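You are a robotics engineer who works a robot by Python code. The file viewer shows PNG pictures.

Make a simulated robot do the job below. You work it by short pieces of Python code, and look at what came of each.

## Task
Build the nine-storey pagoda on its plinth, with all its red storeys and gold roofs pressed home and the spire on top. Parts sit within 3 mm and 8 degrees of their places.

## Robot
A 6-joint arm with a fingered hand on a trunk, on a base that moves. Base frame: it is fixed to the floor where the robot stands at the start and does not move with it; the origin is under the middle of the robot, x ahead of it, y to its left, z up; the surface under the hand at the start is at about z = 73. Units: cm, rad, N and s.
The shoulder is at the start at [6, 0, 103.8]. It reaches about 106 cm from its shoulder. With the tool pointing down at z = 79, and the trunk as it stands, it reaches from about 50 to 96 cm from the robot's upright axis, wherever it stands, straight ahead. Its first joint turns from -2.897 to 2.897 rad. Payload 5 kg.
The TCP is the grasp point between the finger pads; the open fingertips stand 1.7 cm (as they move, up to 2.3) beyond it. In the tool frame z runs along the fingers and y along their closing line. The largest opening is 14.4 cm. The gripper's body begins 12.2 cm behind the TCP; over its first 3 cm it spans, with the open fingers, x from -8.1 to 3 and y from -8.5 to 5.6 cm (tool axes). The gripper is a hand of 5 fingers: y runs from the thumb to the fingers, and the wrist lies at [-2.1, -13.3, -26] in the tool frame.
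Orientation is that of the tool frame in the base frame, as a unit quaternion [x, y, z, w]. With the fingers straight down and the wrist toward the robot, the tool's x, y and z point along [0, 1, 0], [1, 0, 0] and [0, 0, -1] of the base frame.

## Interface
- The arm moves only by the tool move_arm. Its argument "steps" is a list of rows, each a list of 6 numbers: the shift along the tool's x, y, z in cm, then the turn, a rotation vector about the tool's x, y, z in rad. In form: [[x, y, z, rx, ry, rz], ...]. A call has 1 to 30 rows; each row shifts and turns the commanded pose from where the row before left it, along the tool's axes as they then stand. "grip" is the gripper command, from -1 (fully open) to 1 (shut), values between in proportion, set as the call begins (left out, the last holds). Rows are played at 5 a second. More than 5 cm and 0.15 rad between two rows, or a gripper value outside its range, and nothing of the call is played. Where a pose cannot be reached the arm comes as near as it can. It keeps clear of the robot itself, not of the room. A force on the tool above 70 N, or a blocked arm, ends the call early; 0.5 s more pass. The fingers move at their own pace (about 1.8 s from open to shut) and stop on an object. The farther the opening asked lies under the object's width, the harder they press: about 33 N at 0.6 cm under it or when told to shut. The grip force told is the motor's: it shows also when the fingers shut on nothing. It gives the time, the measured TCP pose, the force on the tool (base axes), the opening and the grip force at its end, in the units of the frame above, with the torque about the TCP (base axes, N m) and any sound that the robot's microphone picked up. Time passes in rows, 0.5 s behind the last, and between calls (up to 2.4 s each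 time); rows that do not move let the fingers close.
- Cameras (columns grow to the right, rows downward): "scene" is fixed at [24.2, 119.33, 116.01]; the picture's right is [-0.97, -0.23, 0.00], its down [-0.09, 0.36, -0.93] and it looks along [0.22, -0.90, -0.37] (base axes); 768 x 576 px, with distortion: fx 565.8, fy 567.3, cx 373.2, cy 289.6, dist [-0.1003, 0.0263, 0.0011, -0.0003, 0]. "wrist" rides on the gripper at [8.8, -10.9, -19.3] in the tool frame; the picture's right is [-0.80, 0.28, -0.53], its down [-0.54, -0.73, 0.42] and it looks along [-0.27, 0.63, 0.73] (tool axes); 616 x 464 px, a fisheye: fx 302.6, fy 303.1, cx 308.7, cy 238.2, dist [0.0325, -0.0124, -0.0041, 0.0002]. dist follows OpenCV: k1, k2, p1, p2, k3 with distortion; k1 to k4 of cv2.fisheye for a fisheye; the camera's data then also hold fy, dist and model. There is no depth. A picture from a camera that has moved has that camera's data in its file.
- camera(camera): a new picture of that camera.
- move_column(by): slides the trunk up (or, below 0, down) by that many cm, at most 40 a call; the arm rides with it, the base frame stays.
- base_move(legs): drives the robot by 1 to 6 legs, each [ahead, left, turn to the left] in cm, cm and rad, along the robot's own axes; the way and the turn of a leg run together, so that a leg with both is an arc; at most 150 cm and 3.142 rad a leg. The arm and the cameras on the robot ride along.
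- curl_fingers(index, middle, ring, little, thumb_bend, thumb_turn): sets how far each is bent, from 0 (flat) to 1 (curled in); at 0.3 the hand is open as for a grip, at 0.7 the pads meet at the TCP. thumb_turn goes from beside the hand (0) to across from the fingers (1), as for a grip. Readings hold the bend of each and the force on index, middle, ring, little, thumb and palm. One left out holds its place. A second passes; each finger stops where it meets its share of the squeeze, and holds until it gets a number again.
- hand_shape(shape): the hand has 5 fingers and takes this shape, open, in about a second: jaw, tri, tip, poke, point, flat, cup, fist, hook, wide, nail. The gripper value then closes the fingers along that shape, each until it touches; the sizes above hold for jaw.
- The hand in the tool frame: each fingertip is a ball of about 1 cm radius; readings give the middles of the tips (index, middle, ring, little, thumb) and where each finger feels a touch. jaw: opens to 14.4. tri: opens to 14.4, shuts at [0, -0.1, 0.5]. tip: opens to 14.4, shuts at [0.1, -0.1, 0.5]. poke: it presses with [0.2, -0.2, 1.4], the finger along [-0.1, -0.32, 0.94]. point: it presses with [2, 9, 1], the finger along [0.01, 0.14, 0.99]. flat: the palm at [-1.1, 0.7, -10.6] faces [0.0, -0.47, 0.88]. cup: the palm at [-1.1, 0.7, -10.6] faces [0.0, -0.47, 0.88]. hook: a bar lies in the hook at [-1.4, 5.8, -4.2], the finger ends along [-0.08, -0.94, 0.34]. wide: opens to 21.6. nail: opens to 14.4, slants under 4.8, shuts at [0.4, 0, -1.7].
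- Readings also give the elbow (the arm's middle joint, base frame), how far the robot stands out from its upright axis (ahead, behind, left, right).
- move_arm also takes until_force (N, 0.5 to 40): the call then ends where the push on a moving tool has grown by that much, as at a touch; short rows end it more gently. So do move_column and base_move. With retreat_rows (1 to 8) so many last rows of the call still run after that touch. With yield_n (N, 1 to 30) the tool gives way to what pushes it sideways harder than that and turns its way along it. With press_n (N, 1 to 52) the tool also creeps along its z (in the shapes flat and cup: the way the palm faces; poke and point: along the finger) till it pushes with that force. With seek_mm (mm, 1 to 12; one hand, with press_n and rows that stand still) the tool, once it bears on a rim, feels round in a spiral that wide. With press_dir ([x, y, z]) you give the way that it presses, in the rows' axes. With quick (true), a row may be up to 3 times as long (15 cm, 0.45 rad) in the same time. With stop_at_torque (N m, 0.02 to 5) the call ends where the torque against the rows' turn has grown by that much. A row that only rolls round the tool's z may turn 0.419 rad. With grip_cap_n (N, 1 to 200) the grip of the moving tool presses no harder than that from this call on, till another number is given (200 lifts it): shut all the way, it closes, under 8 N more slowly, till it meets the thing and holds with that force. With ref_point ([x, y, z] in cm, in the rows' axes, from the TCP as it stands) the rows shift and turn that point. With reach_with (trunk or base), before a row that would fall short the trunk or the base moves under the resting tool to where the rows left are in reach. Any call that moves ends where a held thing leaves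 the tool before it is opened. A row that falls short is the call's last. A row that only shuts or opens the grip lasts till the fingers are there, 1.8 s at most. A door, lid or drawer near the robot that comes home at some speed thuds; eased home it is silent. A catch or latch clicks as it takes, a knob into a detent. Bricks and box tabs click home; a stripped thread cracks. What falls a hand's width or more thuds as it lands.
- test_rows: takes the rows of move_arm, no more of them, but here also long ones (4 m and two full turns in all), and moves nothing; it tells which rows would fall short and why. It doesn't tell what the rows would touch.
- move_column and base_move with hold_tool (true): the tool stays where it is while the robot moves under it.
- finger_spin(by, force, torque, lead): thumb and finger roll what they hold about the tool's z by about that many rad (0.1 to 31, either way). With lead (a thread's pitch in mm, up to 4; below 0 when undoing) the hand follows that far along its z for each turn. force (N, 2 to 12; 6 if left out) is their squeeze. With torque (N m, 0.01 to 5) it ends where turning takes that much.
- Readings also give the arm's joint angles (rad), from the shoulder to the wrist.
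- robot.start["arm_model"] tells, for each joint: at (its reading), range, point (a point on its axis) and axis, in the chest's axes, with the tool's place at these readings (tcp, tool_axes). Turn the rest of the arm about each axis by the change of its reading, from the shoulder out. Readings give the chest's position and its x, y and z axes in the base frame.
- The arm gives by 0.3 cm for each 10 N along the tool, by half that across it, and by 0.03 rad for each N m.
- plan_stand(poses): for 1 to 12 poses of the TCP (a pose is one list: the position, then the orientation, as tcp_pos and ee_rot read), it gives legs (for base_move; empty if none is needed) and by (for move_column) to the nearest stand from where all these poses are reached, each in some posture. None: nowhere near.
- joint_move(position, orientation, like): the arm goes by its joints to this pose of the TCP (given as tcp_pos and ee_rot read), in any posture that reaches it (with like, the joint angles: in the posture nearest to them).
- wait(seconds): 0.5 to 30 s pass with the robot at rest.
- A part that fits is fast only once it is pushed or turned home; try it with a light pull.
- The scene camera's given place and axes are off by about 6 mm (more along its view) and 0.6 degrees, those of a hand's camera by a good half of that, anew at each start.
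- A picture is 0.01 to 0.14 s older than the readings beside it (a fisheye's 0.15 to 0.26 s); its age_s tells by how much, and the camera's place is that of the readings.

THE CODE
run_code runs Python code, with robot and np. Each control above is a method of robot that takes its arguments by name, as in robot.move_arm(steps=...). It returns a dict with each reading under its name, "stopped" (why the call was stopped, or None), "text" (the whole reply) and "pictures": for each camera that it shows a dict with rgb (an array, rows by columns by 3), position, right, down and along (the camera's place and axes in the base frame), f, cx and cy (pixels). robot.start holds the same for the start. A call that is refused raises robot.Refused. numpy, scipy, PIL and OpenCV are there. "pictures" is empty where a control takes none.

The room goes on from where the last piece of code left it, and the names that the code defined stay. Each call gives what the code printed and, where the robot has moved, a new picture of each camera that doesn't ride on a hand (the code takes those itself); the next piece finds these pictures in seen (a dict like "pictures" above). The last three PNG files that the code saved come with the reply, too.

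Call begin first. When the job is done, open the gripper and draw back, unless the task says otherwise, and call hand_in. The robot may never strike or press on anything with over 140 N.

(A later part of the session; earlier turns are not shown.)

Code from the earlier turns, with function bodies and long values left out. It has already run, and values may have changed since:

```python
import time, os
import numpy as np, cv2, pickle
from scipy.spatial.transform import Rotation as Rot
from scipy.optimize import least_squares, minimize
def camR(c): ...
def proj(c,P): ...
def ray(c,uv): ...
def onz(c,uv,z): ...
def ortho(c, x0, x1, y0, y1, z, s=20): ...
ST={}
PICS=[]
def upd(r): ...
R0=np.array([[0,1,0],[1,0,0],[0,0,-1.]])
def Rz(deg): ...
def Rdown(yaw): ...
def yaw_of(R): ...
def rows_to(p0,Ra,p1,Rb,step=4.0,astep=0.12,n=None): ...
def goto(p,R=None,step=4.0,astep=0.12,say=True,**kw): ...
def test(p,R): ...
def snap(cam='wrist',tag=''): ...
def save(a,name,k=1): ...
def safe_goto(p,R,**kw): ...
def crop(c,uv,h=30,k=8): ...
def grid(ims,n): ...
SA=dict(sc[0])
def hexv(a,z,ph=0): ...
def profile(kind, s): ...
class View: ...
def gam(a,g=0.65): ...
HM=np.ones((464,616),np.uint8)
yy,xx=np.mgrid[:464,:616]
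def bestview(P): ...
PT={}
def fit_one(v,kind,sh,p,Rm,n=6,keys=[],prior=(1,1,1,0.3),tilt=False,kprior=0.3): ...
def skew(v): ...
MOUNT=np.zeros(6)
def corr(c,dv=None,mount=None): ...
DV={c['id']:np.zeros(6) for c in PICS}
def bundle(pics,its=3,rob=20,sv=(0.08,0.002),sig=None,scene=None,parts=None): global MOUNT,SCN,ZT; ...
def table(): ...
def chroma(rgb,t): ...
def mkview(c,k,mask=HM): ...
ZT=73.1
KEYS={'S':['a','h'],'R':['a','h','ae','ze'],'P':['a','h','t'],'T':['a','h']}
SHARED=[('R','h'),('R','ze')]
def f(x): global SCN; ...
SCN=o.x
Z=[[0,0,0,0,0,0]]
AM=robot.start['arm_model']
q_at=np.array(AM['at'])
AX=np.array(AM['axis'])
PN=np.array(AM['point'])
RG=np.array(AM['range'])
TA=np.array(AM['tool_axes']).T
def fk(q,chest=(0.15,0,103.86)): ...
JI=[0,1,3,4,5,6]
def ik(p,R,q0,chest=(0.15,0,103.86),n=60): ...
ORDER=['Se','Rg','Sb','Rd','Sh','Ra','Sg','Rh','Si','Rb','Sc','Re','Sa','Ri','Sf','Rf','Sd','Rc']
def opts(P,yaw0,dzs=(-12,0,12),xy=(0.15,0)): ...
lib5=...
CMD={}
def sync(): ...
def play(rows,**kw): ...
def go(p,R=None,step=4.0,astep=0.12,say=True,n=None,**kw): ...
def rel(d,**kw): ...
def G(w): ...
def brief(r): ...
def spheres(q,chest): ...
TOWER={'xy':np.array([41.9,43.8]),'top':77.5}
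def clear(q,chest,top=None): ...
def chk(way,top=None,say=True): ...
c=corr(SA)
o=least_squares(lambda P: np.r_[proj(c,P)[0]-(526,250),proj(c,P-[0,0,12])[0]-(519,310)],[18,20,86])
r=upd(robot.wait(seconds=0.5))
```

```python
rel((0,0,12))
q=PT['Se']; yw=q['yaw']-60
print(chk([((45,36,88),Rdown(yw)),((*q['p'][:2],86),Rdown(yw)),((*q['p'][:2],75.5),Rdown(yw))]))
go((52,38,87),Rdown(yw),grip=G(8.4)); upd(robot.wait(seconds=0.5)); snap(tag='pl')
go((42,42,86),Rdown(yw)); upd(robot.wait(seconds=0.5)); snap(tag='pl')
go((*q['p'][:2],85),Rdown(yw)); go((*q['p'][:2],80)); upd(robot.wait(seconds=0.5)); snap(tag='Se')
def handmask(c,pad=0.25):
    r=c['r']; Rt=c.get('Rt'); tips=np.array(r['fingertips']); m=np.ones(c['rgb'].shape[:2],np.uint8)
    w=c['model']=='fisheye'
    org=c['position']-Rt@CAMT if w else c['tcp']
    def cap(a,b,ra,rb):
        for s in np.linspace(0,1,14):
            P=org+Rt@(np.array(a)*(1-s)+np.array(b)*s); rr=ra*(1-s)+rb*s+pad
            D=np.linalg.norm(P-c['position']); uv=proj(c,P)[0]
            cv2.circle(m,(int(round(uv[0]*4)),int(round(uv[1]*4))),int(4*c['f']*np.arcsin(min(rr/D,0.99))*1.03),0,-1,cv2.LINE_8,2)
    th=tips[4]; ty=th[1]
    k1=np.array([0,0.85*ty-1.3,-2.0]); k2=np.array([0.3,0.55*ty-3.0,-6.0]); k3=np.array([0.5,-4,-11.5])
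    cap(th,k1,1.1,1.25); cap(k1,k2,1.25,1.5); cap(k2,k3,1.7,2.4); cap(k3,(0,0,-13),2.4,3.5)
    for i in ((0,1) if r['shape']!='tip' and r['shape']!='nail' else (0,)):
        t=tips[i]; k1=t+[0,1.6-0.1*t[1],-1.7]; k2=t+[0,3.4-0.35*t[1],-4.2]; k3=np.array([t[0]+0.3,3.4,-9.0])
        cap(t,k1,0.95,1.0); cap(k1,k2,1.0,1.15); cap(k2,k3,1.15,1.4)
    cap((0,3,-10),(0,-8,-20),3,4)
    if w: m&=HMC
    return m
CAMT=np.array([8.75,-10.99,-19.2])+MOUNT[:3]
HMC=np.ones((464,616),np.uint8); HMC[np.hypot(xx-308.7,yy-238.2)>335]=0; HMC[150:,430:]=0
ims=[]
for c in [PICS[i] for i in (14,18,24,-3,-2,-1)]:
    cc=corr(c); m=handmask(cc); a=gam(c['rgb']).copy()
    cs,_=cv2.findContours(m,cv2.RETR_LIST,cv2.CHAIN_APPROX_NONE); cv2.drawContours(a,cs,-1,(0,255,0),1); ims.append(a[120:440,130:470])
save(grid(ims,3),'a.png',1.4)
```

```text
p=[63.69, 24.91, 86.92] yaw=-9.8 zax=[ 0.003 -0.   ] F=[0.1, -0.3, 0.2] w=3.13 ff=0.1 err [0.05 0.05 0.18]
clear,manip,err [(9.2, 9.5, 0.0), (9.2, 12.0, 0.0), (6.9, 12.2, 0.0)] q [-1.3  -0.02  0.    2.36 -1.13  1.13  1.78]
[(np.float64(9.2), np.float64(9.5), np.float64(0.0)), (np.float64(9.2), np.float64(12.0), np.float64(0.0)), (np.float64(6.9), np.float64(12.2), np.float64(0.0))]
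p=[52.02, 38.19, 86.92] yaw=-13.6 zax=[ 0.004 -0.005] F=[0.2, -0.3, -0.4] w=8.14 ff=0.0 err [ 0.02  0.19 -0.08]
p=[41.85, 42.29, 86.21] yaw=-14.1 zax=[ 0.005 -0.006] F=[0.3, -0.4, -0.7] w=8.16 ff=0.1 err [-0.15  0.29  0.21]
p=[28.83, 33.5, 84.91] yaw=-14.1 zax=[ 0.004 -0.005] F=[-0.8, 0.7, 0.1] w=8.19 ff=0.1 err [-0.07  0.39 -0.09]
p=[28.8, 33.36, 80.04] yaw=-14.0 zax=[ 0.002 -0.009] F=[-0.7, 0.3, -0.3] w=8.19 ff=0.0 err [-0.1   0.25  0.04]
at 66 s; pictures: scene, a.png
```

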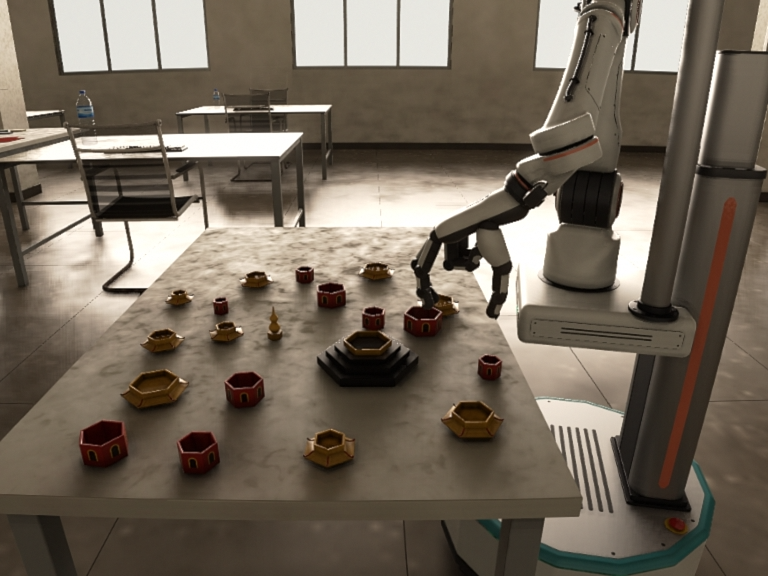

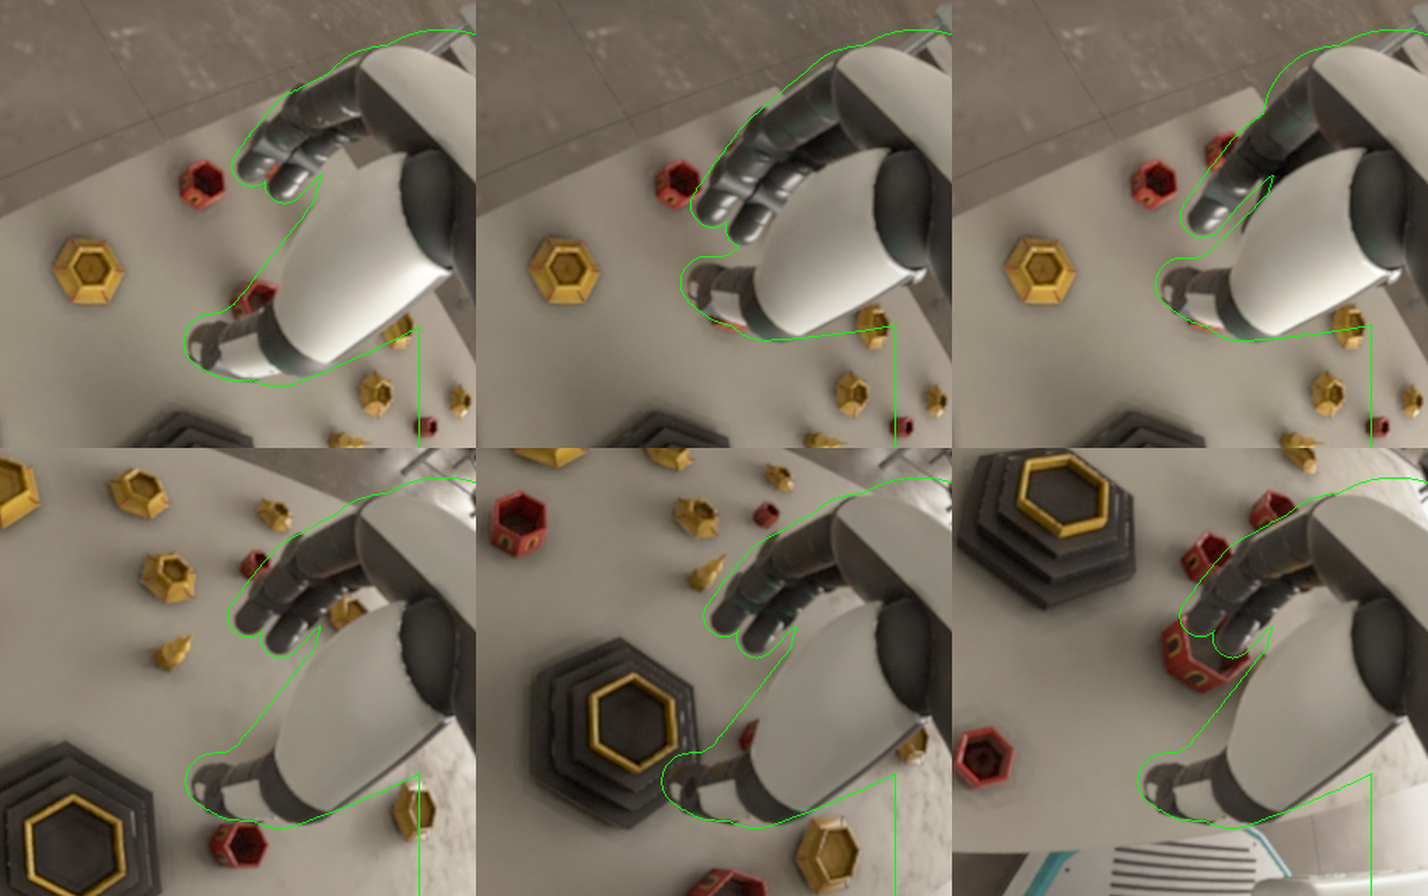

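```python
c=snap('scene')
d=np.abs(c['rgb'].astype(int)-SA['rgb']).max(2)
save(np.vstack([c['rgb'][240:490,60:540],np.dstack([np.clip(d*3,0,255).astype(np.uint8)]*3)[240:490,60:540]]),'a.png',2)
ims=[]
for cc in PICS[-4:-1]:
    a=gam(cc['rgb']).copy(); cx=corr(cc)
    for k,q in PT.items():
        if np.dot(q['p']-cx['position'],cx['along'])<0: continue
        u=proj(cx,q['p']+[0,0,q['sh']['h']])[0]; cv2.circle(a,tuple(int(x) for x in u),3,(0,255,0),-1)
    ims.append(a)
save(grid(ims,2),'b.png')
print(onz(corr(c),(422,313),76.1))
```

```text
[[35.48404171 29.84363753 76.1       ]]
at 66 s; pictures: a.png, b.png
```

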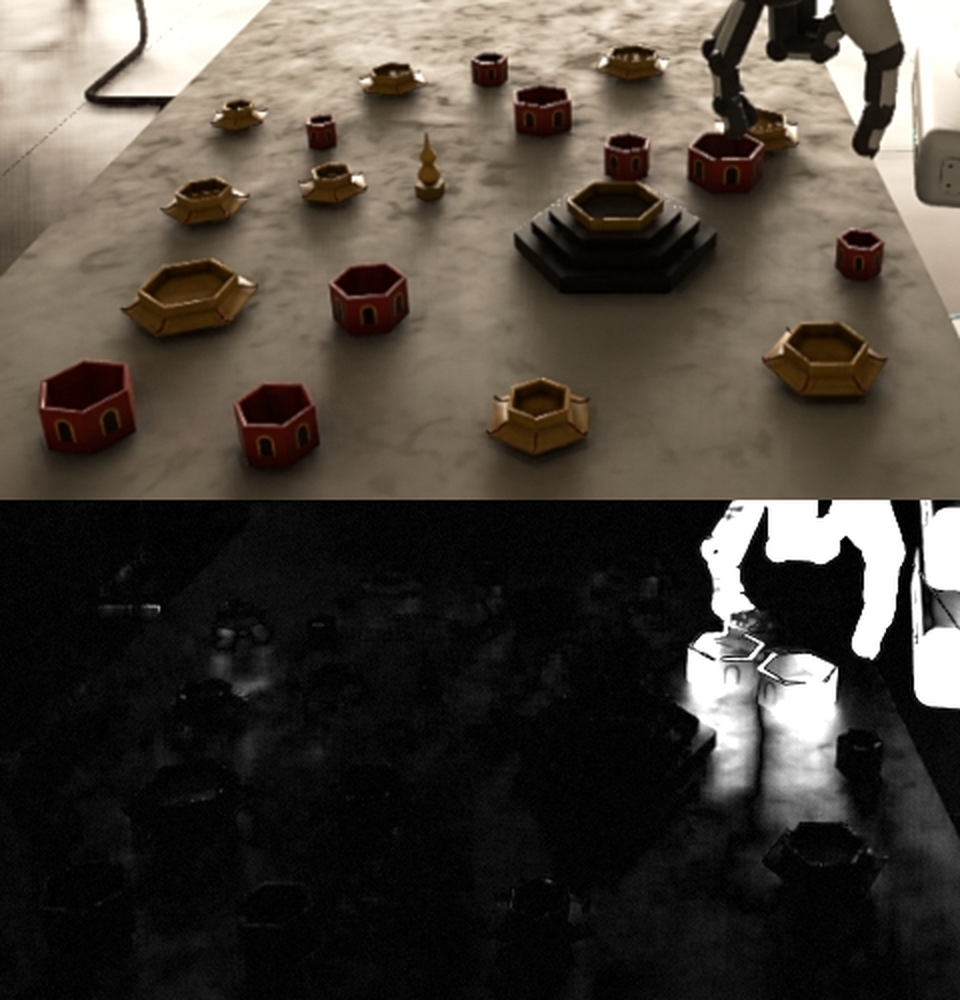

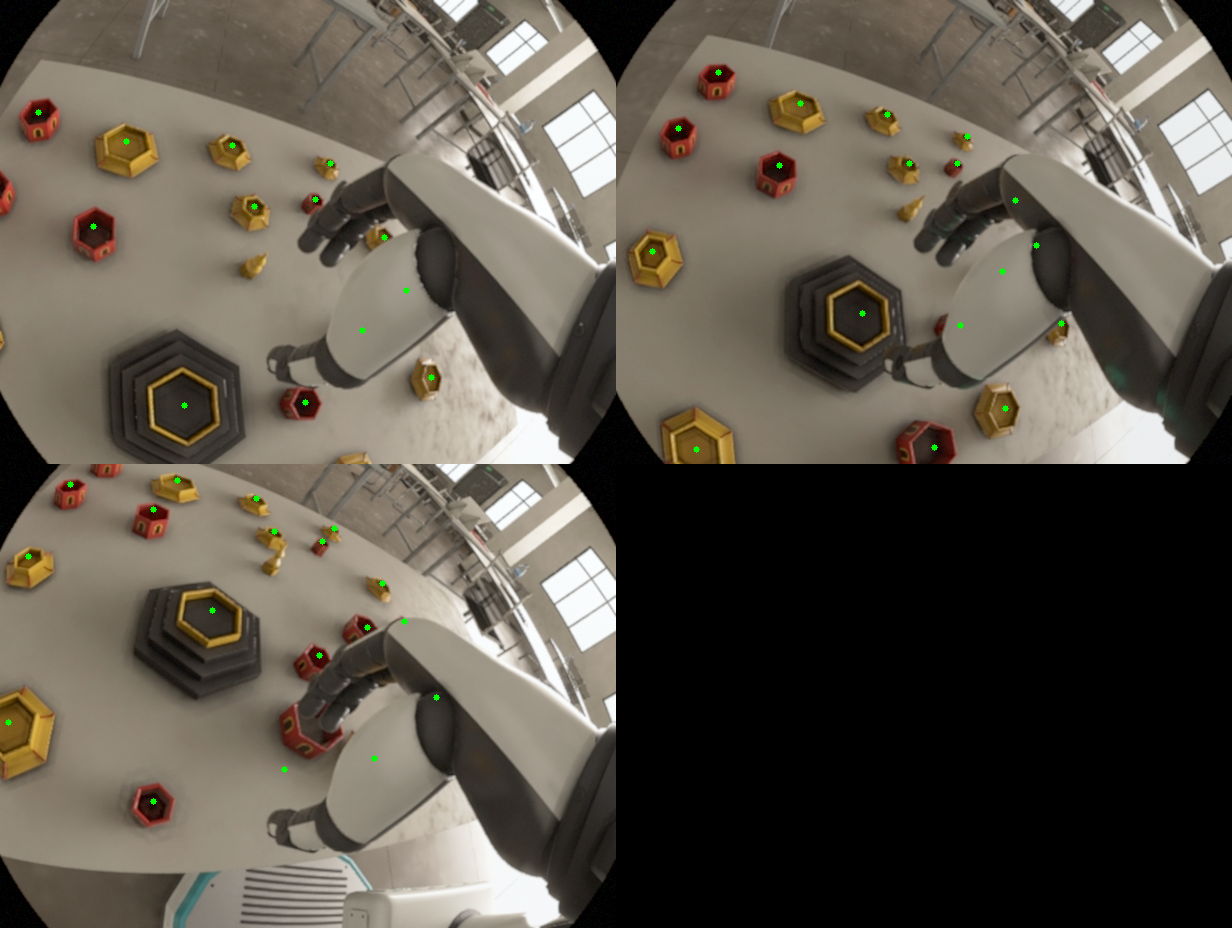

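```python
src=open('lib3.py').read()
src=src.replace("e=0.6*s.D/s.f*0.6","e=0.7*s.D/s.f").replace("s.C.reshape(-1,2)","s.C.reshape(-1,s.nc)").replace("np.zeros((256,2),np.float32)","np.zeros((256,s.nc),np.float32)").replace("j.reshape(-1,2)","j.reshape(-1,s.nc)").replace("for ch in range(2)","for ch in range(s.nc)").replace("r.reshape(-1,2)","r.reshape(-1,s.nc)")
src=src.replace("mask=None,sig=0.9):","mask=None,sig=None,mode='n'):").replace("s.sig=sig;","s.sig=sig or (1.25 if c['model']=='fisheye' else 0.9);").replace("s.C=chroma(s.rgb,TBL[c['model']])","s.C=chroma(s.rgb,TBL[c['model']],mode); s.nc=s.C.shape[2]")
i0=src.index('def chroma'); i1=src.index('def hexv')
src=src[:i0]+'''def chroma(rgb,t,mode='n'):
    t=np.array(t,float);t/=np.linalg.norm(t)
    e1=np.array([1,0,0.])-t[0]*t;e1/=np.linalg.norm(e1);e2=np.cross(t,e1)
    x=rgb.astype(np.float32); C=x@np.array([e1,e2]).T.astype(np.float32); l=x@t.astype(np.float32)
    if mode=='n': return C*(110/(l+20))[...,None]
    if mode=='c': return C
    if mode=='m': return np.dstack([C*(80/(l+20))[...,None],C*0.6])
    if mode=='l': return np.dstack([C,l*0.35])
TBL={'fisheye':(119,107.7,88),'radial':(120,107,90)}
'''+src[i1:]
open('lib3.py','w').write(src); exec(src)
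def mkview(c,k,mask=HM,mode=None,q=None,extra=0.7):
    q=q or PT[k]; sh=q['sh']; ctr=q['p']+[0,0,sh['h']/2 if q['kind']!='P' else sh['h']-0.4]
    if np.dot(ctr-c['position'],c['along'])<3: return None
    uv=proj(c,ctr)[0]; H_,W_=c['rgb'].shape[:2]
    if not(5<uv[0]<W_-5 and 5<uv[1]<H_-5): return None
    rad=np.hypot(sh.get('ae',sh['a'])*1.155,sh['h']/2 if q['kind']!='P' else 0.5)+extra
    v=View(c,ctr,rad,mask,mode=mode or ('c' if q['kind']=='P' else 'n'))
    return v if v.m.mean()>0.15 else None
def look(tag=''):
    upd(robot.wait(seconds=0.5)); c=snap(tag=tag); c['mask']=handmask(corr(c)); DV[c['id']]=np.zeros(6); return c
NEW=[c for c in PICS if c['tag'] in('pl','Se')]
for c in NEW: c['mask']=handmask(corr(c)); DV[c['id']]=np.zeros(6)
go((30,33,85))
go((38,22,84),Rdown(-30)); NEW.append(look('Se'))
go((42,25,83),Rdown(-14)); NEW.append(look('Se'))
go((46,38,85),Rdown(-17)); NEW.append(look('pl'))
PT['Se']['p']=np.array([35.45,29.8,ZT]); ims=[]
for c in NEW[-3:-1]:
    best=None
    for y0 in (0,20,40):
        v=mkview(corr(c),'Se',c['mask']); q=PT['Se']
        p,Rm,sh,H=fit_one(v,'S',q['sh'],q['p'],Rz(y0),n=8,prior=(1,1,0.02,0.5))
        if best is None or v.rms<best[0]: best=(v.rms,p,Rm)
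    print(best[0],best[1],np.degrees(np.arctan2(best[2][1,0],best[2][0,0]))%60); ims.append(v.show('S',sh,best[1],best[2],400))
save(np.hstack(ims),'a.png')
```

```text
p=[29.98, 33.22, 85.01] yaw=-14.0 zax=[ 0.001 -0.007] F=[-0.7, -1.2, -0.4] w=8.19 ff=0.0 err [-0.02  0.22  0.01]
p=[38.13, 22.25, 84.12] yaw=-29.7 zax=[-0.     0.004] F=[-0.5, 0.2, 0.6] w=8.19 ff=0.1 err [0.13 0.25 0.12]
p=[41.93, 25.35, 82.91] yaw=-13.9 zax=[-0.001 -0.008] F=[-0.7, 0.5, 0.0] w=8.19 ff=0.0 err [-0.07  0.35 -0.09]
p=[46.1, 38.3, 84.97] yaw=-16.8 zax=[-0.003 -0.002] F=[0.6, -0.1, -0.7] w=8.19 ff=0.1 err [ 0.1   0.3  -0.03]
4.9723797 [35.23341237 29.90196416 73.03567939] 47.1479944303436
5.3483186 [35.14547716 29.92363295 73.04490316] 47.13573448847448
at 72 s; pictures: scene, a.png
```

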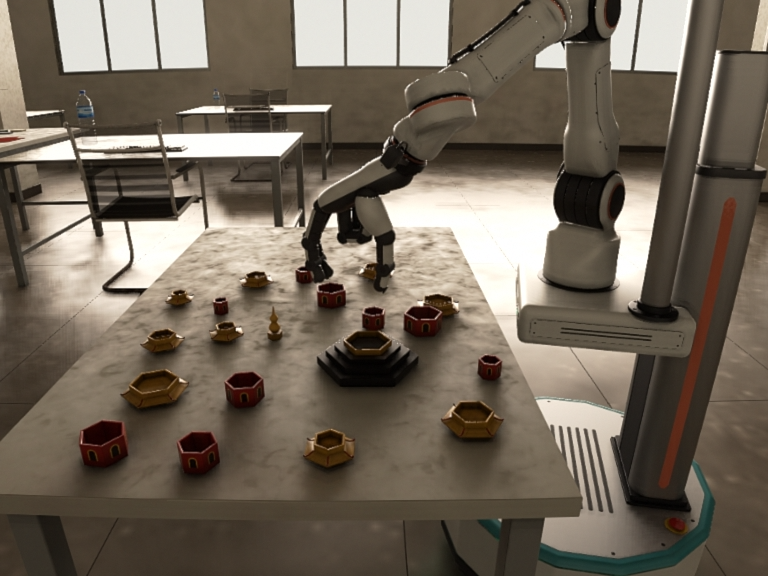

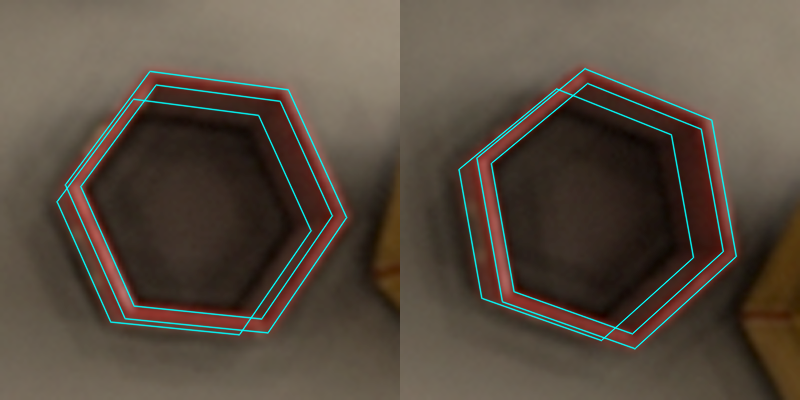

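```python
import copy
PT['So']=copy.deepcopy(PT['Se']); PT['So']['p']=np.array([28.9,33.11,ZT]); PT['So']['ids']=(-1,NEW[1]['id'])
PT['Se'].update(p=np.array([35.2,29.9,ZT]),yaw=47.1,ids=(NEW[2]['id'],9999))
PT['plinth']['sh'].update(a=3.2,t=0.33,h=4.35,zf=3.6)
def bundle(pics,its=3,rob=20,sv=(0.07,0.002),scene=None,parts=None,gain=1.0):
    global MOUNT,ZT,SCN
    parts=parts or list(PT)
    idx={};n=0
    def ix(key,m=1):
        nonlocal n
        if key not in idx: idx[key]=np.arange(n,n+m); n+=m
        return idx[key]
    ix('mount',6);ix('zt');ix('scn',6)
    for c in pics: ix(('v',c['id']),6)
    def skey(k,a): return (PT[k]['kind'],a) if (PT[k]['kind'],a) in SHARED else (k,a)
    for k in parts:
        ix((k,'pose'),3)
        for a in KEYS[PT[k]['kind']]: ix(skey(k,a))
    for it in range(its):
        HH=np.zeros((n,n));gg=np.zeros(n);tot=0;cnt=0
        for c0 in list(pics)+([scene] if scene is not None else []):
            w=c0['model']=='fisheye'
            c=corr(c0,DV[c0['id']] if w else None)
            for k in parts:
                q=PT[k]; lo,hi=q.get('ids',(-1,9999))
                if not lo<=c0['id']<=hi: continue
                v=mkview(c,k,c0.get('mask',HM) if w else None)
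                if v is None or v.D>(55 if w else 130): continue
                keys=KEYS[q['kind']]
                H,g,cost=v.lin(q['kind'],q['sh'],q['p'],Rz(q['yaw']),keys,rob=rob)
                if v.vis<0.85: continue
                A=np.zeros((4+len(keys),n)); pi=ix((k,'pose'))
                A[0,pi[0]]=1;A[1,pi[1]]=1;A[3,pi[2]]=1;A[2,ix('zt')]=1
                B=np.zeros((4,6)); B[:3,:3]=-np.eye(3); B[:3,3:]=skew(q['p']+[0,0,q['sh']['h']*0.6]-c['position']); B[3,5]=-1
                if w:
                    A[:4,ix(('v',c0['id']))]=B; T=np.zeros((6,6));T[:3,:3]=T[3:,3:]=c['Rt']; A[:4,ix('mount')]=B@T
                else: A[:4,ix('scn')]=B
                for i,a in enumerate(keys): A[4+i,ix(skey(k,a))]=1
                HH+=A.T@H@A; gg+=A.T@g*gain; tot+=v.rms; cnt+=1
        def pri(key,x,s):
            i=idx[key]; s=np.broadcast_to(s,len(i)); HH[i,i]+=1/s**2; gg[i]-=x/s**2
        pri('mount',MOUNT,np.array([.3]*3+[.006]*3)); pri('scn',SCN,np.array([.6]*3+[.01]*3)); pri('zt',ZT-72.95,0.05)
        for c in pics: pri(('v',c['id']),DV[c['id']],np.array([sv[0]]*3+[sv[1]]*3))
        HH+=np.eye(n)*4
        d=np.linalg.solve(HH,gg)
        MOUNT=MOUNT+d[idx['mount']]; ZT+=d[idx['zt']][0]; SCN=SCN+d[idx['scn']]
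        for c in pics: DV[c['id']]=DV[c['id']]+d[idx[('v',c['id'])]]
        for k in parts:
            q=PT[k]; x=d[idx[(k,'pose')]]; q['p']=np.array([q['p'][0]+x[0],q['p'][1]+x[1],ZT]); q['yaw']+=np.degrees(x[2])
            for a in KEYS[q['kind']]: q['sh'][a]=float(q['sh'][a]+d[idx[skey(k,a)]][0])
        print(it,cnt,round(tot/cnt,2),'ZT %.2f'%ZT,MOUNT[:3].round(3),(MOUNT[3:]*1000).round(1),'maxd',np.abs(d).max().round(3))
    return np.sqrt(np.diag(np.linalg.inv(HH))),idx
ALL=PICS[:13]+NEW
t=time.time(); sd,idx=bundle(ALL,its=8,scene=SA); print(time.time()-t); table(); print(SCN)
for c in ALL: print(c['id'],DV[c['id']][:3].round(2),(DV[c['id']][3:]*1000).round(1))
```

```text
0 150 5.18 ZT 72.95 [-0.149 -0.295  0.01 ] [ 4.9 -0.1  8.4] maxd 0.179
1 150 4.96 ZT 72.95 [-0.132 -0.28  -0.005] [ 4.6 -0.3  7.9] maxd 0.091
2 150 4.91 ZT 72.95 [-0.096 -0.264  0.002] [ 4.8 -0.6  7.6] maxd 0.052
3 150 4.9 ZT 72.95 [-0.069 -0.253  0.001] [ 5.2 -0.9  7.4] maxd 0.039
4 150 4.89 ZT 72.95 [-0.063 -0.241 -0.025] [ 5.5 -0.9  7.3] maxd 0.069
5 150 4.88 ZT 72.95 [-0.054 -0.23  -0.05 ] [ 5.4 -1.1  7.1] maxd 0.059
6 150 4.88 ZT 72.95 [-0.048 -0.231 -0.074] [ 5.  -1.1  7.1] maxd 0.093
7 149 4.86 ZT 72.95 [-0.027 -0.223 -0.085] [ 4.7 -1.4  7. ] maxd 0.092
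98.15158677101135
plinth [41.92 43.88 72.95] 43.1 a=3.21 h=4.69 zf=3.60 t=0.32
Rg [69.24 59.34 72.95] 4.4 ae=4.12 a=2.80 h=1.95 t=0.30 ze=0.58 zc=1.30 zf=1.30 cv=0.08
Rd [33.72 21.   72.95] 6.6 ae=3.92 a=2.67 h=1.95 t=0.30 ze=0.58 zc=1.30 zf=1.30 cv=0.08
Ra [49.11  5.33 72.95] 3.9 ae=3.70 a=2.51 h=1.95 t=0.30 ze=0.58 zc=1.30 zf=1.30 cv=0.08
Rh [25.12 56.78 72.95] 42.3 ae=3.53 a=2.27 h=1.95 t=0.30 ze=0.58 zc=1.30 zf=1.30 cv=0.08
Rb [72.68 15.89 72.95] 32.5 ae=3.27 a=2.10 h=1.95 t=0.30 ze=0.58 zc=1.30 zf=1.30 cv=0.08
Re [76.4  45.75 72.95] 4.7 ae=3.08 a=1.89 h=1.95 t=0.30 ze=0.58 zc=1.30 zf=1.30 cv=0.08
Ri [41.3  66.3  72.95] 11.9 ae=2.92 a=1.71 h=1.95 t=0.30 ze=0.58 zc=1.30 zf=1.30 cv=0.08
Rf [67.56 40.24 72.95] 33.4 ae=2.69 a=1.55 h=1.95 t=0.30 ze=0.58 zc=1.30 zf=1.30 cv=0.08
Rc [83.51 28.37 72.95] 21.4 ae=2.47 a=1.23 h=1.95 t=0.30 ze=0.58 zc=1.30 zf=1.30 cv=0.08
So [28.95 33.2  72.95] 46.1 a=2.85 h=3.26 t=0.30
Se [35.41 29.86 72.95] 47.4 a=2.84 h=2.91 t=0.30
Sb [54.41 22.06 72.95] 20.1 a=2.63 h=2.87 t=0.30
Sh [67.66 72.82 72.95] 34.6 a=2.54 h=3.03 t=0.30
Sg [56.35 57.41 72.95] 51.9 a=2.34 h=2.98 t=0.30
Si [55.78 71.48 72.95] 41.1 a=2.13 h=2.61 t=0.30
Sc [44.11 30.32 72.95] 5.4 a=1.84 h=2.66 t=0.30
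Sa [63.33 11.75 72.95] 56.4 a=1.56 h=2.58 t=0.30
Sf [23.49 43.4  72.95] 29.4 a=1.45 h=2.66 t=0.30
Sd [73.19 31.01 72.95] 24.4 a=1.22 h=2.33 t=0.30
[-0.02061974 -0.26698159 -0.14420566 -0.0016418   0.00105101 -0.0122559 ]
0 [-0.06 -0.12  0.13] [-3.4  1.2 -3.1]
1 [-0.03 -0.02 -0.13] [-0.4  0.5 -0.1]
2 [-0.    0.17 -0.06] [-7.5 -0.8 -1.3]
3 [ 0.04 -0.   -0.08] [-0.3  0.8 -1. ]
4 [-0.01  0.04 -0.04] [ 0.5  0.3 -0.5]
5 [-0.06 -0.07  0.01] [-1.7  0.9 -1.5]
6 [ 0.01  0.03 -0.08] [-0.  -0.1  1.1]
7 [-0.01 -0.07  0.01] [-1.5 -0.3  0.5]
8 [ 0.03 -0.04 -0.06] [ 3.2 -0.4  1.2]
9 [ 0.04 -0.04  0.07] [-0.4 -1.   1.4]
10 [0.04 0.05 0.22] [ 2.   1.5 -0.7]
11 [-0.01 -0.03 -0.19] [ 1.5 -1.8  0.3]
12 [ 0.03  0.06 -0.17] [ 2.8 -0.2 -0.5]
25 [ 0.03  0.02 -0.1 ] [1.4 0.9 0.5]
26 [-0.05 -0.11  0.07] [ 2.  -1.4  0.5]
27 [0.05 0.12 0.13] [-2.8 -0.4  2.5]
29 [-0.02  0.05  0.15] [ 1.6 -0.2 -0.1]
30 [0.04 0.02 0.03] [-1.5 -2.2 -1.2]
31 [-0.06 -0.07  0.09] [ 1.8 -1.3  1.2]
at 72 s; pictures: none, as the robot has not moved
```

```python
del PT['So']
WP=[c for c in PICS if c['cam']=='wrist']
CAMT0=np.mean([c['Rt'].T@(c['position']-c['tcp']) for c in WP],0); RCT=Rot.from_matrix([camR(c)@c['Rt'] for c in WP]).mean().as_matrix()
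CAMT=CAMT0+MOUNT[:3]; print(CAMT0,CAMT)
def ang(Rm): return np.degrees(np.arctan2(Rm[1,0],Rm[0,0]))
def w60(a): return (a+30)%60-30
def org(c): 
    cc=corr(c); return cc['position']-cc['Rt']@CAMT, cc['Rt']
def measure(c,k,p=None,yaw=None,prior=(0.6,0.6,0.02,0.2),tilt=False,mode=None,n=8,Rm=None,mask=None,keys=[]):
    q=dict(PT[k]); 
    if p is not None: q['p']=np.array(p,float)
    if yaw is not None: q['yaw']=yaw
    cc=corr(c)
    if mask is None: mask=c['mask'] if 'mask' in c else handmask(cc)
    v=mkview(cc,k,mask,mode=mode,q=q,extra=1.0)
    p,Rm,sh,H=fit_one(v,q['kind'],q['sh'],q['p'],Rz(q['yaw']) if Rm is None else Rm,n=n,prior=prior,tilt=tilt,keys=keys)
    return dict(p=p,R=Rm,yaw=ang(Rm),rms=v.rms,vis=v.vis,v=v,sh=sh,H=H,im=v.show(q['kind'],sh,p,Rm,400))
def hover(k,yw,z,w,lift=None):
    q=PT[k]; go((*q['p'][:2],z),Rdown(yw),grip=G(w)); c=look(k); m=measure(c,k); o,Rt=org(c)
    d=m['p']-o; 
    # where the tool axis will be at the part's height
    off=d[:2]-Rt[:2,2]*0
    print(k,'fit',m['p'].round(2),'yaw %.1f rms %.1f vis %.2f'%(m['yaw'],m['rms'],m['vis']),'stored',q['p'].round(2),'tool org',o.round(2),'off',off.round(2),'dyaw %.1f'%w60(m['yaw']-yaw_of(Rt)))
    return m,off,w60(m['yaw']-yaw_of(Rt))
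q=PT['Se']; go((*q['p'][:2],84),Rdown(-12.6))
m,off,dy=hover('Se',-12.6,78.6,7.2)
save(m['im'],'a.png')
```

```text
[  8.73551603 -10.97968889 -19.16721946] [  8.70811216 -11.20275831 -19.25252528]
p=[35.46, 30.24, 83.9] yaw=-12.7 zax=[0.006 0.002] F=[0.4, -0.1, -0.5] w=8.19 ff=0.1 err [ 0.05  0.38 -0.1 ]
p=[35.41, 30.12, 78.49] yaw=-12.6 zax=[-0.    -0.003] F=[0.2, 0.2, 0.6] w=6.65 ff=0.2 err [ 0.    0.26 -0.11]
Se fit [35.53 29.89 72.96] yaw 47.0 rms 6.1 vis 0.80 stored [35.41 29.86 72.95] tool org [35.48 30.15 78.65] off [ 0.05 -0.26] dyaw -0.5
at 74 s; pictures: scene, a.png
```

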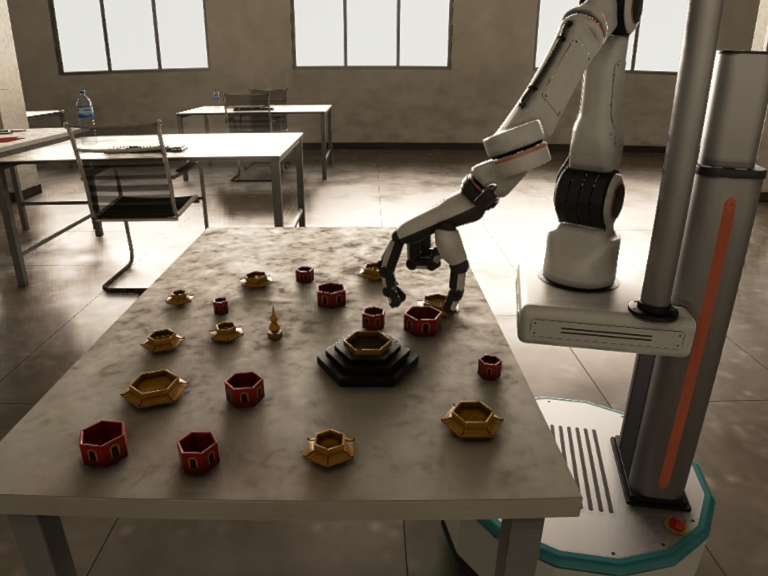

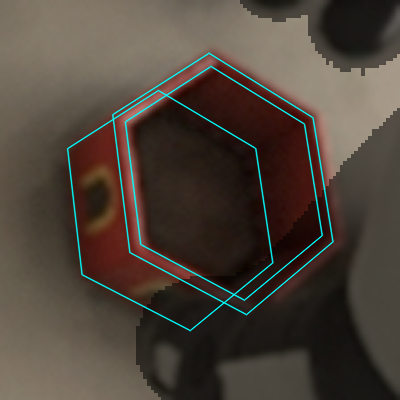

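```python
rel((off[0],off[1],0),grip=G(7.7))
r=rel((0,0,75.55-78.57),step=0.5,until_force=3)
c=look('Se'); m=measure(c,'Se'); o,Rt=org(c); print(m['p'],m['yaw'],o,Rt.T@(m['p']-o))
if not r['stopped']:
    r=play(Z*6,grip=1,grip_cap_n=15); print(brief(r)); print(r['fingertips'],r['finger forces'])
    c=look('Se'); m2=measure(c,'Se'); o,Rt=org(c); print(m2['p'],m2['yaw'],o,Rt.T@(m2['p']-o))
    save(np.hstack([m['im'],m2['im']]),'a.png')
```

```text
p=[35.44, 29.86, 78.48] yaw=-12.6 zax=[0. 0.] F=[0.2, -0.6, -0.7] w=7.58 ff=0.1 err [-0.02  0.26 -0.12]
p=[35.5, 29.73, 75.53] yaw=-12.6 zax=[ 0.001 -0.002] F=[-0.5, 0.3, -0.4] w=7.58 ff=0.1 err [ 0.04  0.13 -0.05]
[35.4371405  30.00262913 72.96166631] 47.975196423142485 [35.41400641 29.89155939 75.61263334] [ 1.12630177e-01 -2.17175568e-03  2.65100124e+00]
p=[35.48, 29.73, 75.53] yaw=-12.6 zax=[0. 0.] F=[-0.5, 0.0, 0.3] w=5.18 ff=15.2 | mean force: [-0.02, -0.02, 0.12] | touch: [[1.34, 2.81, 0.61], [-1.3, 2.71, 0.57], -, -, [0.0, -3.04, 0.39]]
[[1.32, 3.54, 0.59], [-1.24, 3.58, 0.53], [-3.62, -0.74, -9.33], [-5.31, -0.77, -9.95], [-0.02, -3.89, 0.4]] [7.6, 6.5, 0.0, 0.0, 14.1, 0.1]
[35.46355017 29.96783818 72.95698296] 49.165256243048695 [35.42187299 29.88967061 75.60272633] [0.0847963  0.02325197 2.64576531]
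at 81 s; pictures: scene, a.png
```

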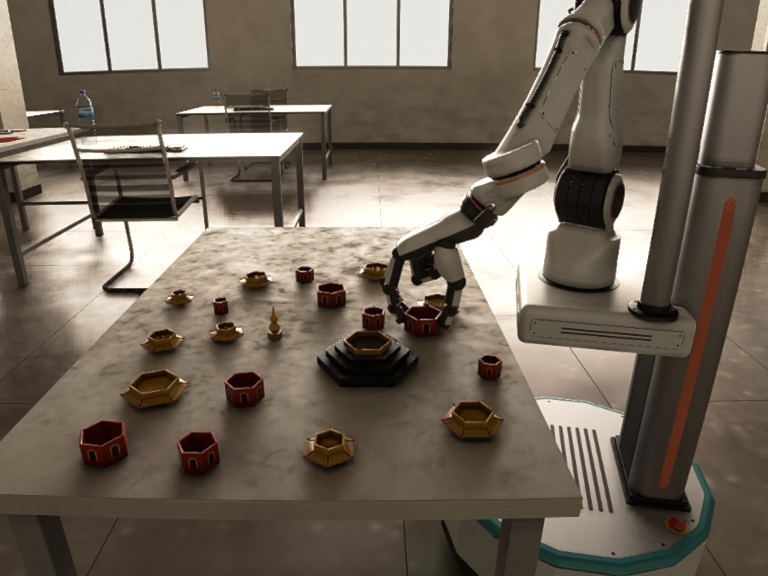

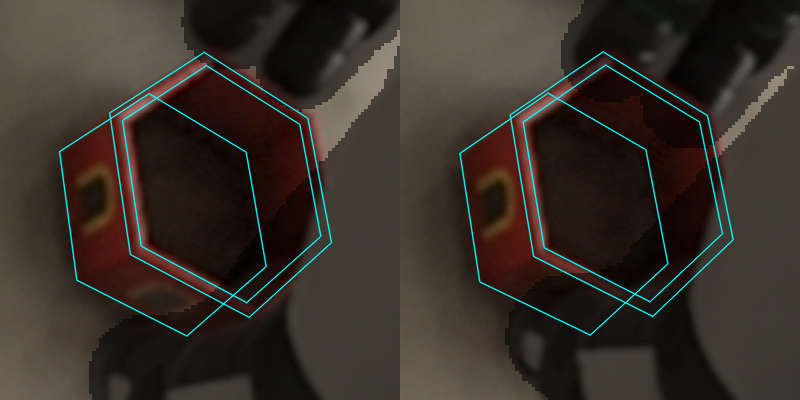

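```python
def handmask(c,pad=0.2,fingers=True):
    r=c['r']; Rt=c.get('Rt'); tips=np.array(r['fingertips']); m=np.ones(c['rgb'].shape[:2],np.uint8)
    w=c['model']=='fisheye'
    org=c['position']-Rt@CAMT if w else c['tcp']
    def cap(a,b,ra,rb):
        for s in np.linspace(0,1,14):
            P=org+Rt@(np.array(a)*(1-s)+np.array(b)*s); rr=ra*(1-s)+rb*s+pad
            D=np.linalg.norm(P-c['position']); uv=proj(c,P)[0]
            cv2.circle(m,(int(round(uv[0]*4)),int(round(uv[1]*4))),int(4*c['f']*np.arcsin(min(rr/D,0.99))*1.03),0,-1,cv2.LINE_8,2)
    th=tips[4]; ty=th[1]; e=ty+2.3
    k1=np.array([0,0.85*ty-1.3,-2.0]); k2=np.array([0.3+0.08*e,0.55*ty-3.0,-6.0]); k3=np.array([0.5+0.1*e,-4+0.33*e,-11.5])
    cap(th,k1,1.1,1.25); cap(k1,k2,1.25,1.5); cap(k2,k3,1.6,2.4); cap(k3,(0,0,-13),2.4,3.5)
    if fingers:
      for i in ((0,1) if r['shape']!='tip' and r['shape']!='nail' else (0,)):
        t=tips[i]; k1=t+[0,1.6-0.1*t[1],-1.7]; k2=t+[0,3.4-0.35*t[1],-4.2]; k3=np.array([t[0]+0.3,3.4,-9.0])
        cap(t,k1,0.95,1.0); cap(k1,k2,1.0,1.15); cap(k2,k3,1.15,1.4)
    cap((0,3,-10),(0,-8,-20),3,4)
    if w: m&=HMC
    return m
def partmask(c,k,p,Rm,pad=2):
    q=PT[k]; out,ai,zf=profile(q['kind'],q['sh']); P=np.vstack([hexv(*o)@Rm.T+p for o in out])
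    m=np.zeros(c['rgb'].shape[:2],np.uint8); cv2.fillConvexPoly(m,cv2.convexHull(np.round(proj(c,P)).astype(np.int32)),1)
    return 1-cv2.dilate(m,np.ones((2*pad+1,2*pad+1),np.uint8))
HELD={}
FL=R0.T   # part axes in tool axes when the part is square in the hand
def held(c,k=None,tilt=True,sz=0.03,st=0.03,mode=None):
    k=k or HELD['k']; o,Rt=org(c)
    m=measure(c,k,p=o+Rt@HELD['t'],Rm=Rt@HELD['R'],prior=(0.3,0.3,sz,0.1)+((st,st) if tilt else ()),tilt=tilt,mask=handmask(corr(c),fingers=False),mode=mode)
    m['t']=Rt.T@(m['p']-o); m['Rt']=Rt.T@m['R']; rv=np.degrees(Rot.from_matrix(m['Rt']@FL.T).as_rotvec())
    print('held t',m['t'].round(2),'rot(tool xyz deg)',rv.round(1),'world',m['p'].round(2),'yaw %.1f rms %.1f'%(m['yaw'],m['rms']))
    return m
HELD.update(k='Se',t=np.array([0.08,0,2.62]),R=FL.copy())
m0=held(PICS[-1])
rel((0,0,2),step=1); go((35.5,29.7,84))
c=look(); m1=held(c)
go((41.92,43.88,84),Rdown(-17)); go((41.92,43.88,81.6))
c=look(); m2=held(c); cs=snap('scene')
save(np.hstack([m0['im'],m1['im'],m2['im']]),'a.png')
save(gam(np.hstack([crop(c,proj(corr(c),ST['p']-[0,0,3])[0],70,5),crop(cs,proj(corr(cs),ST['p']-[0,0,3])[0],50,7)])),'b.png')
```

```text
held t [0.07 0.06 2.6 ] rot(tool xyz deg) [-2.  -1.4 -1.8] world [35.5  29.95 73.01] yaw -10.7 rms 7.1
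p=[35.57, 29.81, 77.5] yaw=-12.6 zax=[ 0.001 -0.002] F=[-0.1, 0.1, -1.1] w=5.18 ff=14.9 | touch: [[1.4, 2.75, 0.62], [-1.3, 2.72, 0.5], -, -, [0.02, -3.03, 0.41]] err [ 0.11  0.21 -0.08]
p=[35.43, 29.8, 83.88] yaw=-12.6 zax=[0. 0.] F=[0.5, 0.0, -1.0] w=5.15 ff=15.2 | touch: [[1.28, 2.85, 0.54], [-1.37, 2.8, 0.46], -, -, [0.01, -3.03, 0.45]] err [-0.07  0.1  -0.12]
held t [0.02 0.04 2.58] rot(tool xyz deg) [-1.7 -1.9 -1.7] world [35.43 29.91 81.36] yaw -10.9 rms 5.9
p=[41.89, 43.89, 84.11] yaw=-16.8 zax=[ 0.004 -0.002] F=[0.3, 0.6, 0.0] w=5.15 ff=14.9 | touch: [[1.28, 2.83, 0.58], [-1.3, 2.8, 0.52], -, -, [0.01, -2.99, 0.37]] err [-0.03  0.01  0.11]
p=[41.9, 43.97, 81.57] yaw=-16.8 zax=[ 0.004 -0.002] F=[0.1, 0.4, 1.2] w=5.15 ff=15.0 | touch: [[1.27, 2.77, 0.6], [-1.33, 2.78, 0.61], -, -, [-0.03, -3.03, 0.34]] err [-0.02  0.09 -0.03]
held t [ 0.11 -0.04  2.54] rot(tool xyz deg) [-1.3 -1.4 -0.7] world [41.95 44.   79.17] yaw -16.1 rms 9.4
at 85 s; pictures: scene, a.png, b.png
```

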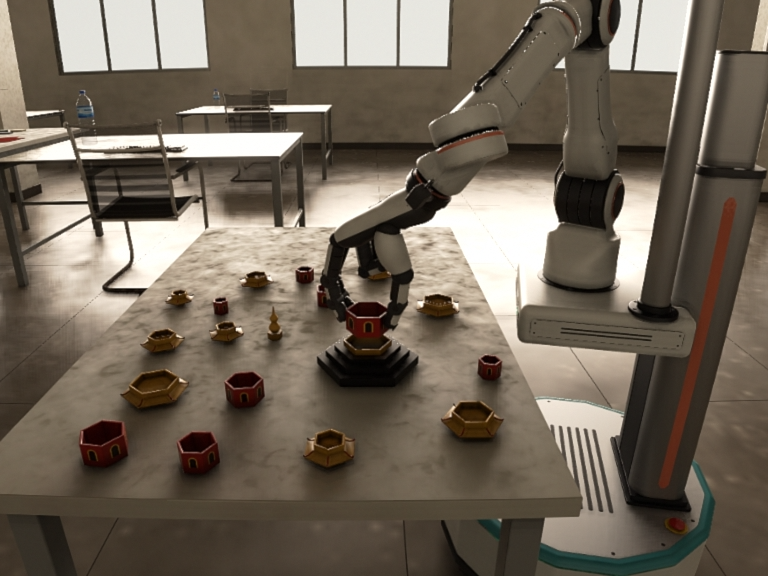

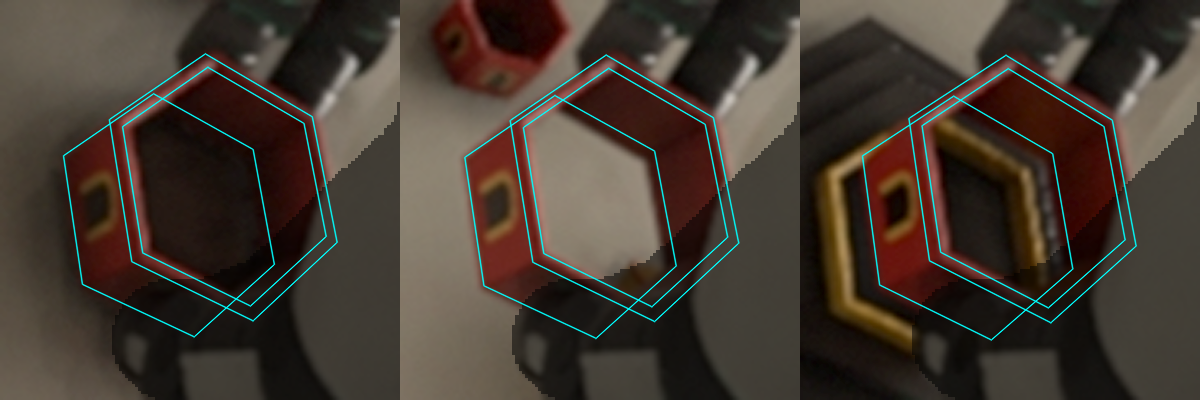

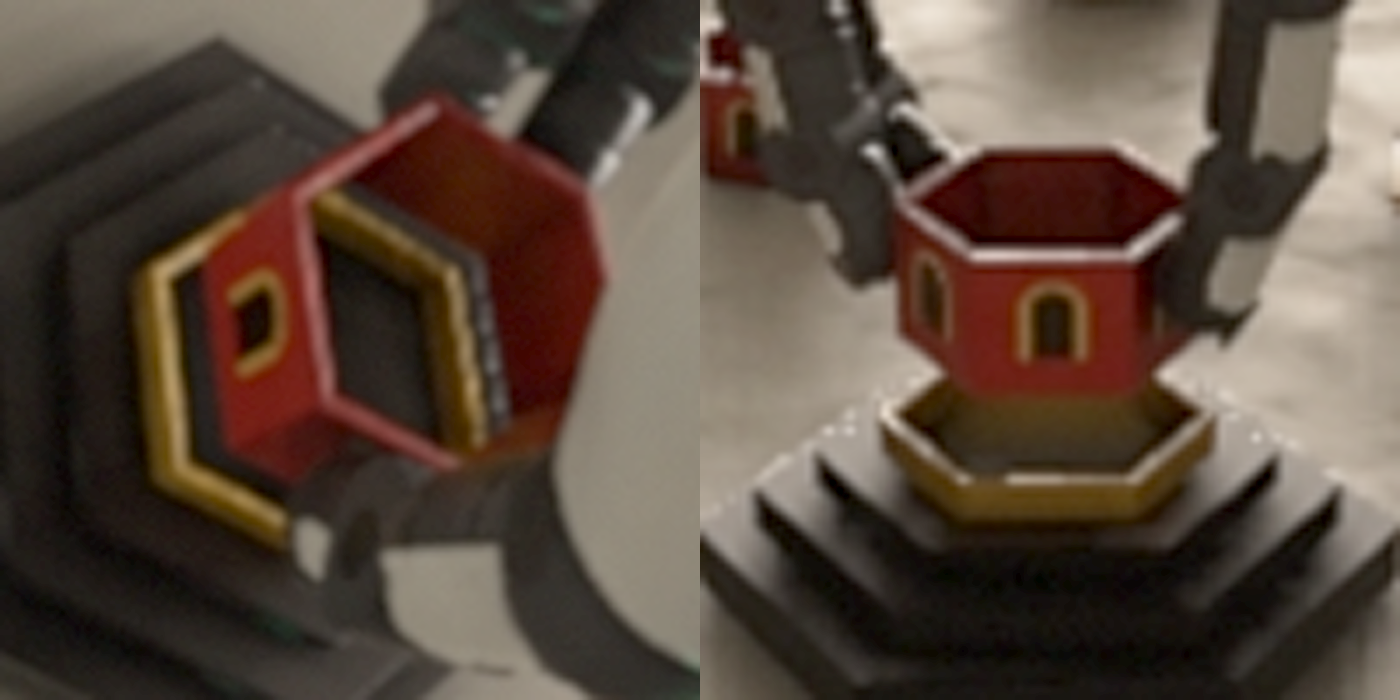

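```python
c=PICS[-3]; o,Rt=org(c)
m=measure(c,'Se',p=o+Rt@HELD['t'],Rm=Rt@FL,prior=(0.3,0.3,0.02,0.1),mask=handmask(corr(c),fingers=False),keys=['a','h','t'],mode='m')
print(Rt.T@(m['p']-o),m['yaw']-yaw_of(Rt),m['sh'],m['rms'])
PT['Se']['sh'].update(h=3.2)
m1=held(c,mode='m')
ms=measure(cs,'Se',p=ST['p']-[0,0,2.6],yaw=43,prior=(0.3,0.3,0.05,0.1),keys=['a','h'],mode='c',mask=handmask(corr(cs),pad=0)&partmask(corr(cs),'plinth',PT['plinth']['p'],Rz(43),0))
print(ms['p'],ms['yaw'],ms['sh'])
mp=measure(PICS[-2],'plinth',prior=(0.3,0.3,0.02,0.1),mask=handmask(corr(PICS[-2]))&partmask(corr(PICS[-2]),'Se',m2['p'],m2['R']))
print(mp['p'],mp['yaw'])
save(np.hstack([m['im'],m1['im'],ms['im'],mp['im']]),'a.png')
rel((0,-0.08,-0.8))
r=rel((0,0,-2.0),step=0.08,until_force=3)
r=upd(robot.wait(seconds=0.5)); print(brief(r),r['torque'])
```

```text
[-0.0229617   0.00613211  2.6175168 ] 1.1719820704206487 {'a': np.float64(2.925961909549558), 'h': np.float64(2.925610685619569), 't': np.float64(0.2767362225030556)} 5.3316607
held t [0.01 0.02 2.61] rot(tool xyz deg) [-2.5 -2.6 -1.5] world [35.4  29.9  81.33] yaw -11.1 rms 5.3
[41.80391294 44.30650835 78.99781263] 43.73659604818256 {'a': np.float64(2.8810162760759948), 'h': np.float64(3.2629544469157628), 't': 0.3}
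[41.88178006 43.89438359 72.94865619] 42.29537073386646
p=[41.87, 43.96, 80.84] yaw=-16.8 zax=[ 0.004 -0.002] F=[-0.5, -0.5, -0.6] w=5.15 ff=14.6 | touch: [[1.32, 2.85, 0.56], [-1.36, 2.83, 0.57], -, -, [-0.01, -2.95, 0.43]] err [-0.05  0.16  0.04]
p=[41.94, 43.95, 79.64] yaw=-16.8 zax=[ 0.004 -0.002] F=[2.1, -1.0, 0.7] w=5.15 ff=15.2 STOP:stopped in row 18: the force on the tool changed by as much as was asked; the commanded pose now lies on the row's line, as far along as the tool got | touch: [[1.17, 2.82, 0.59], [-1.23, 2.72, 0.49], -, -, [-0.05, -2.99, 0.38]] | stopped in row 18: the force on the tool changed by as much as was asked; the commanded pose now lies on the row's line, as far along as the tool got err [0.02 0.15 0.84]
p=[41.94, 43.96, 79.64] yaw=-16.8 zax=[ 0.004 -0.002] F=[2.0, -1.5, 0.8] w=5.15 ff=14.6 | mean force: [1.06, -1.12, 0.37] | touch: [[1.16, 2.81, 0.56], [-1.21, 2.82, 0.51], -, -, [0.05, -2.97, 0.33]] [-0.03, -0.04, -0.01]
at 90 s; pictures: scene, a.png
```

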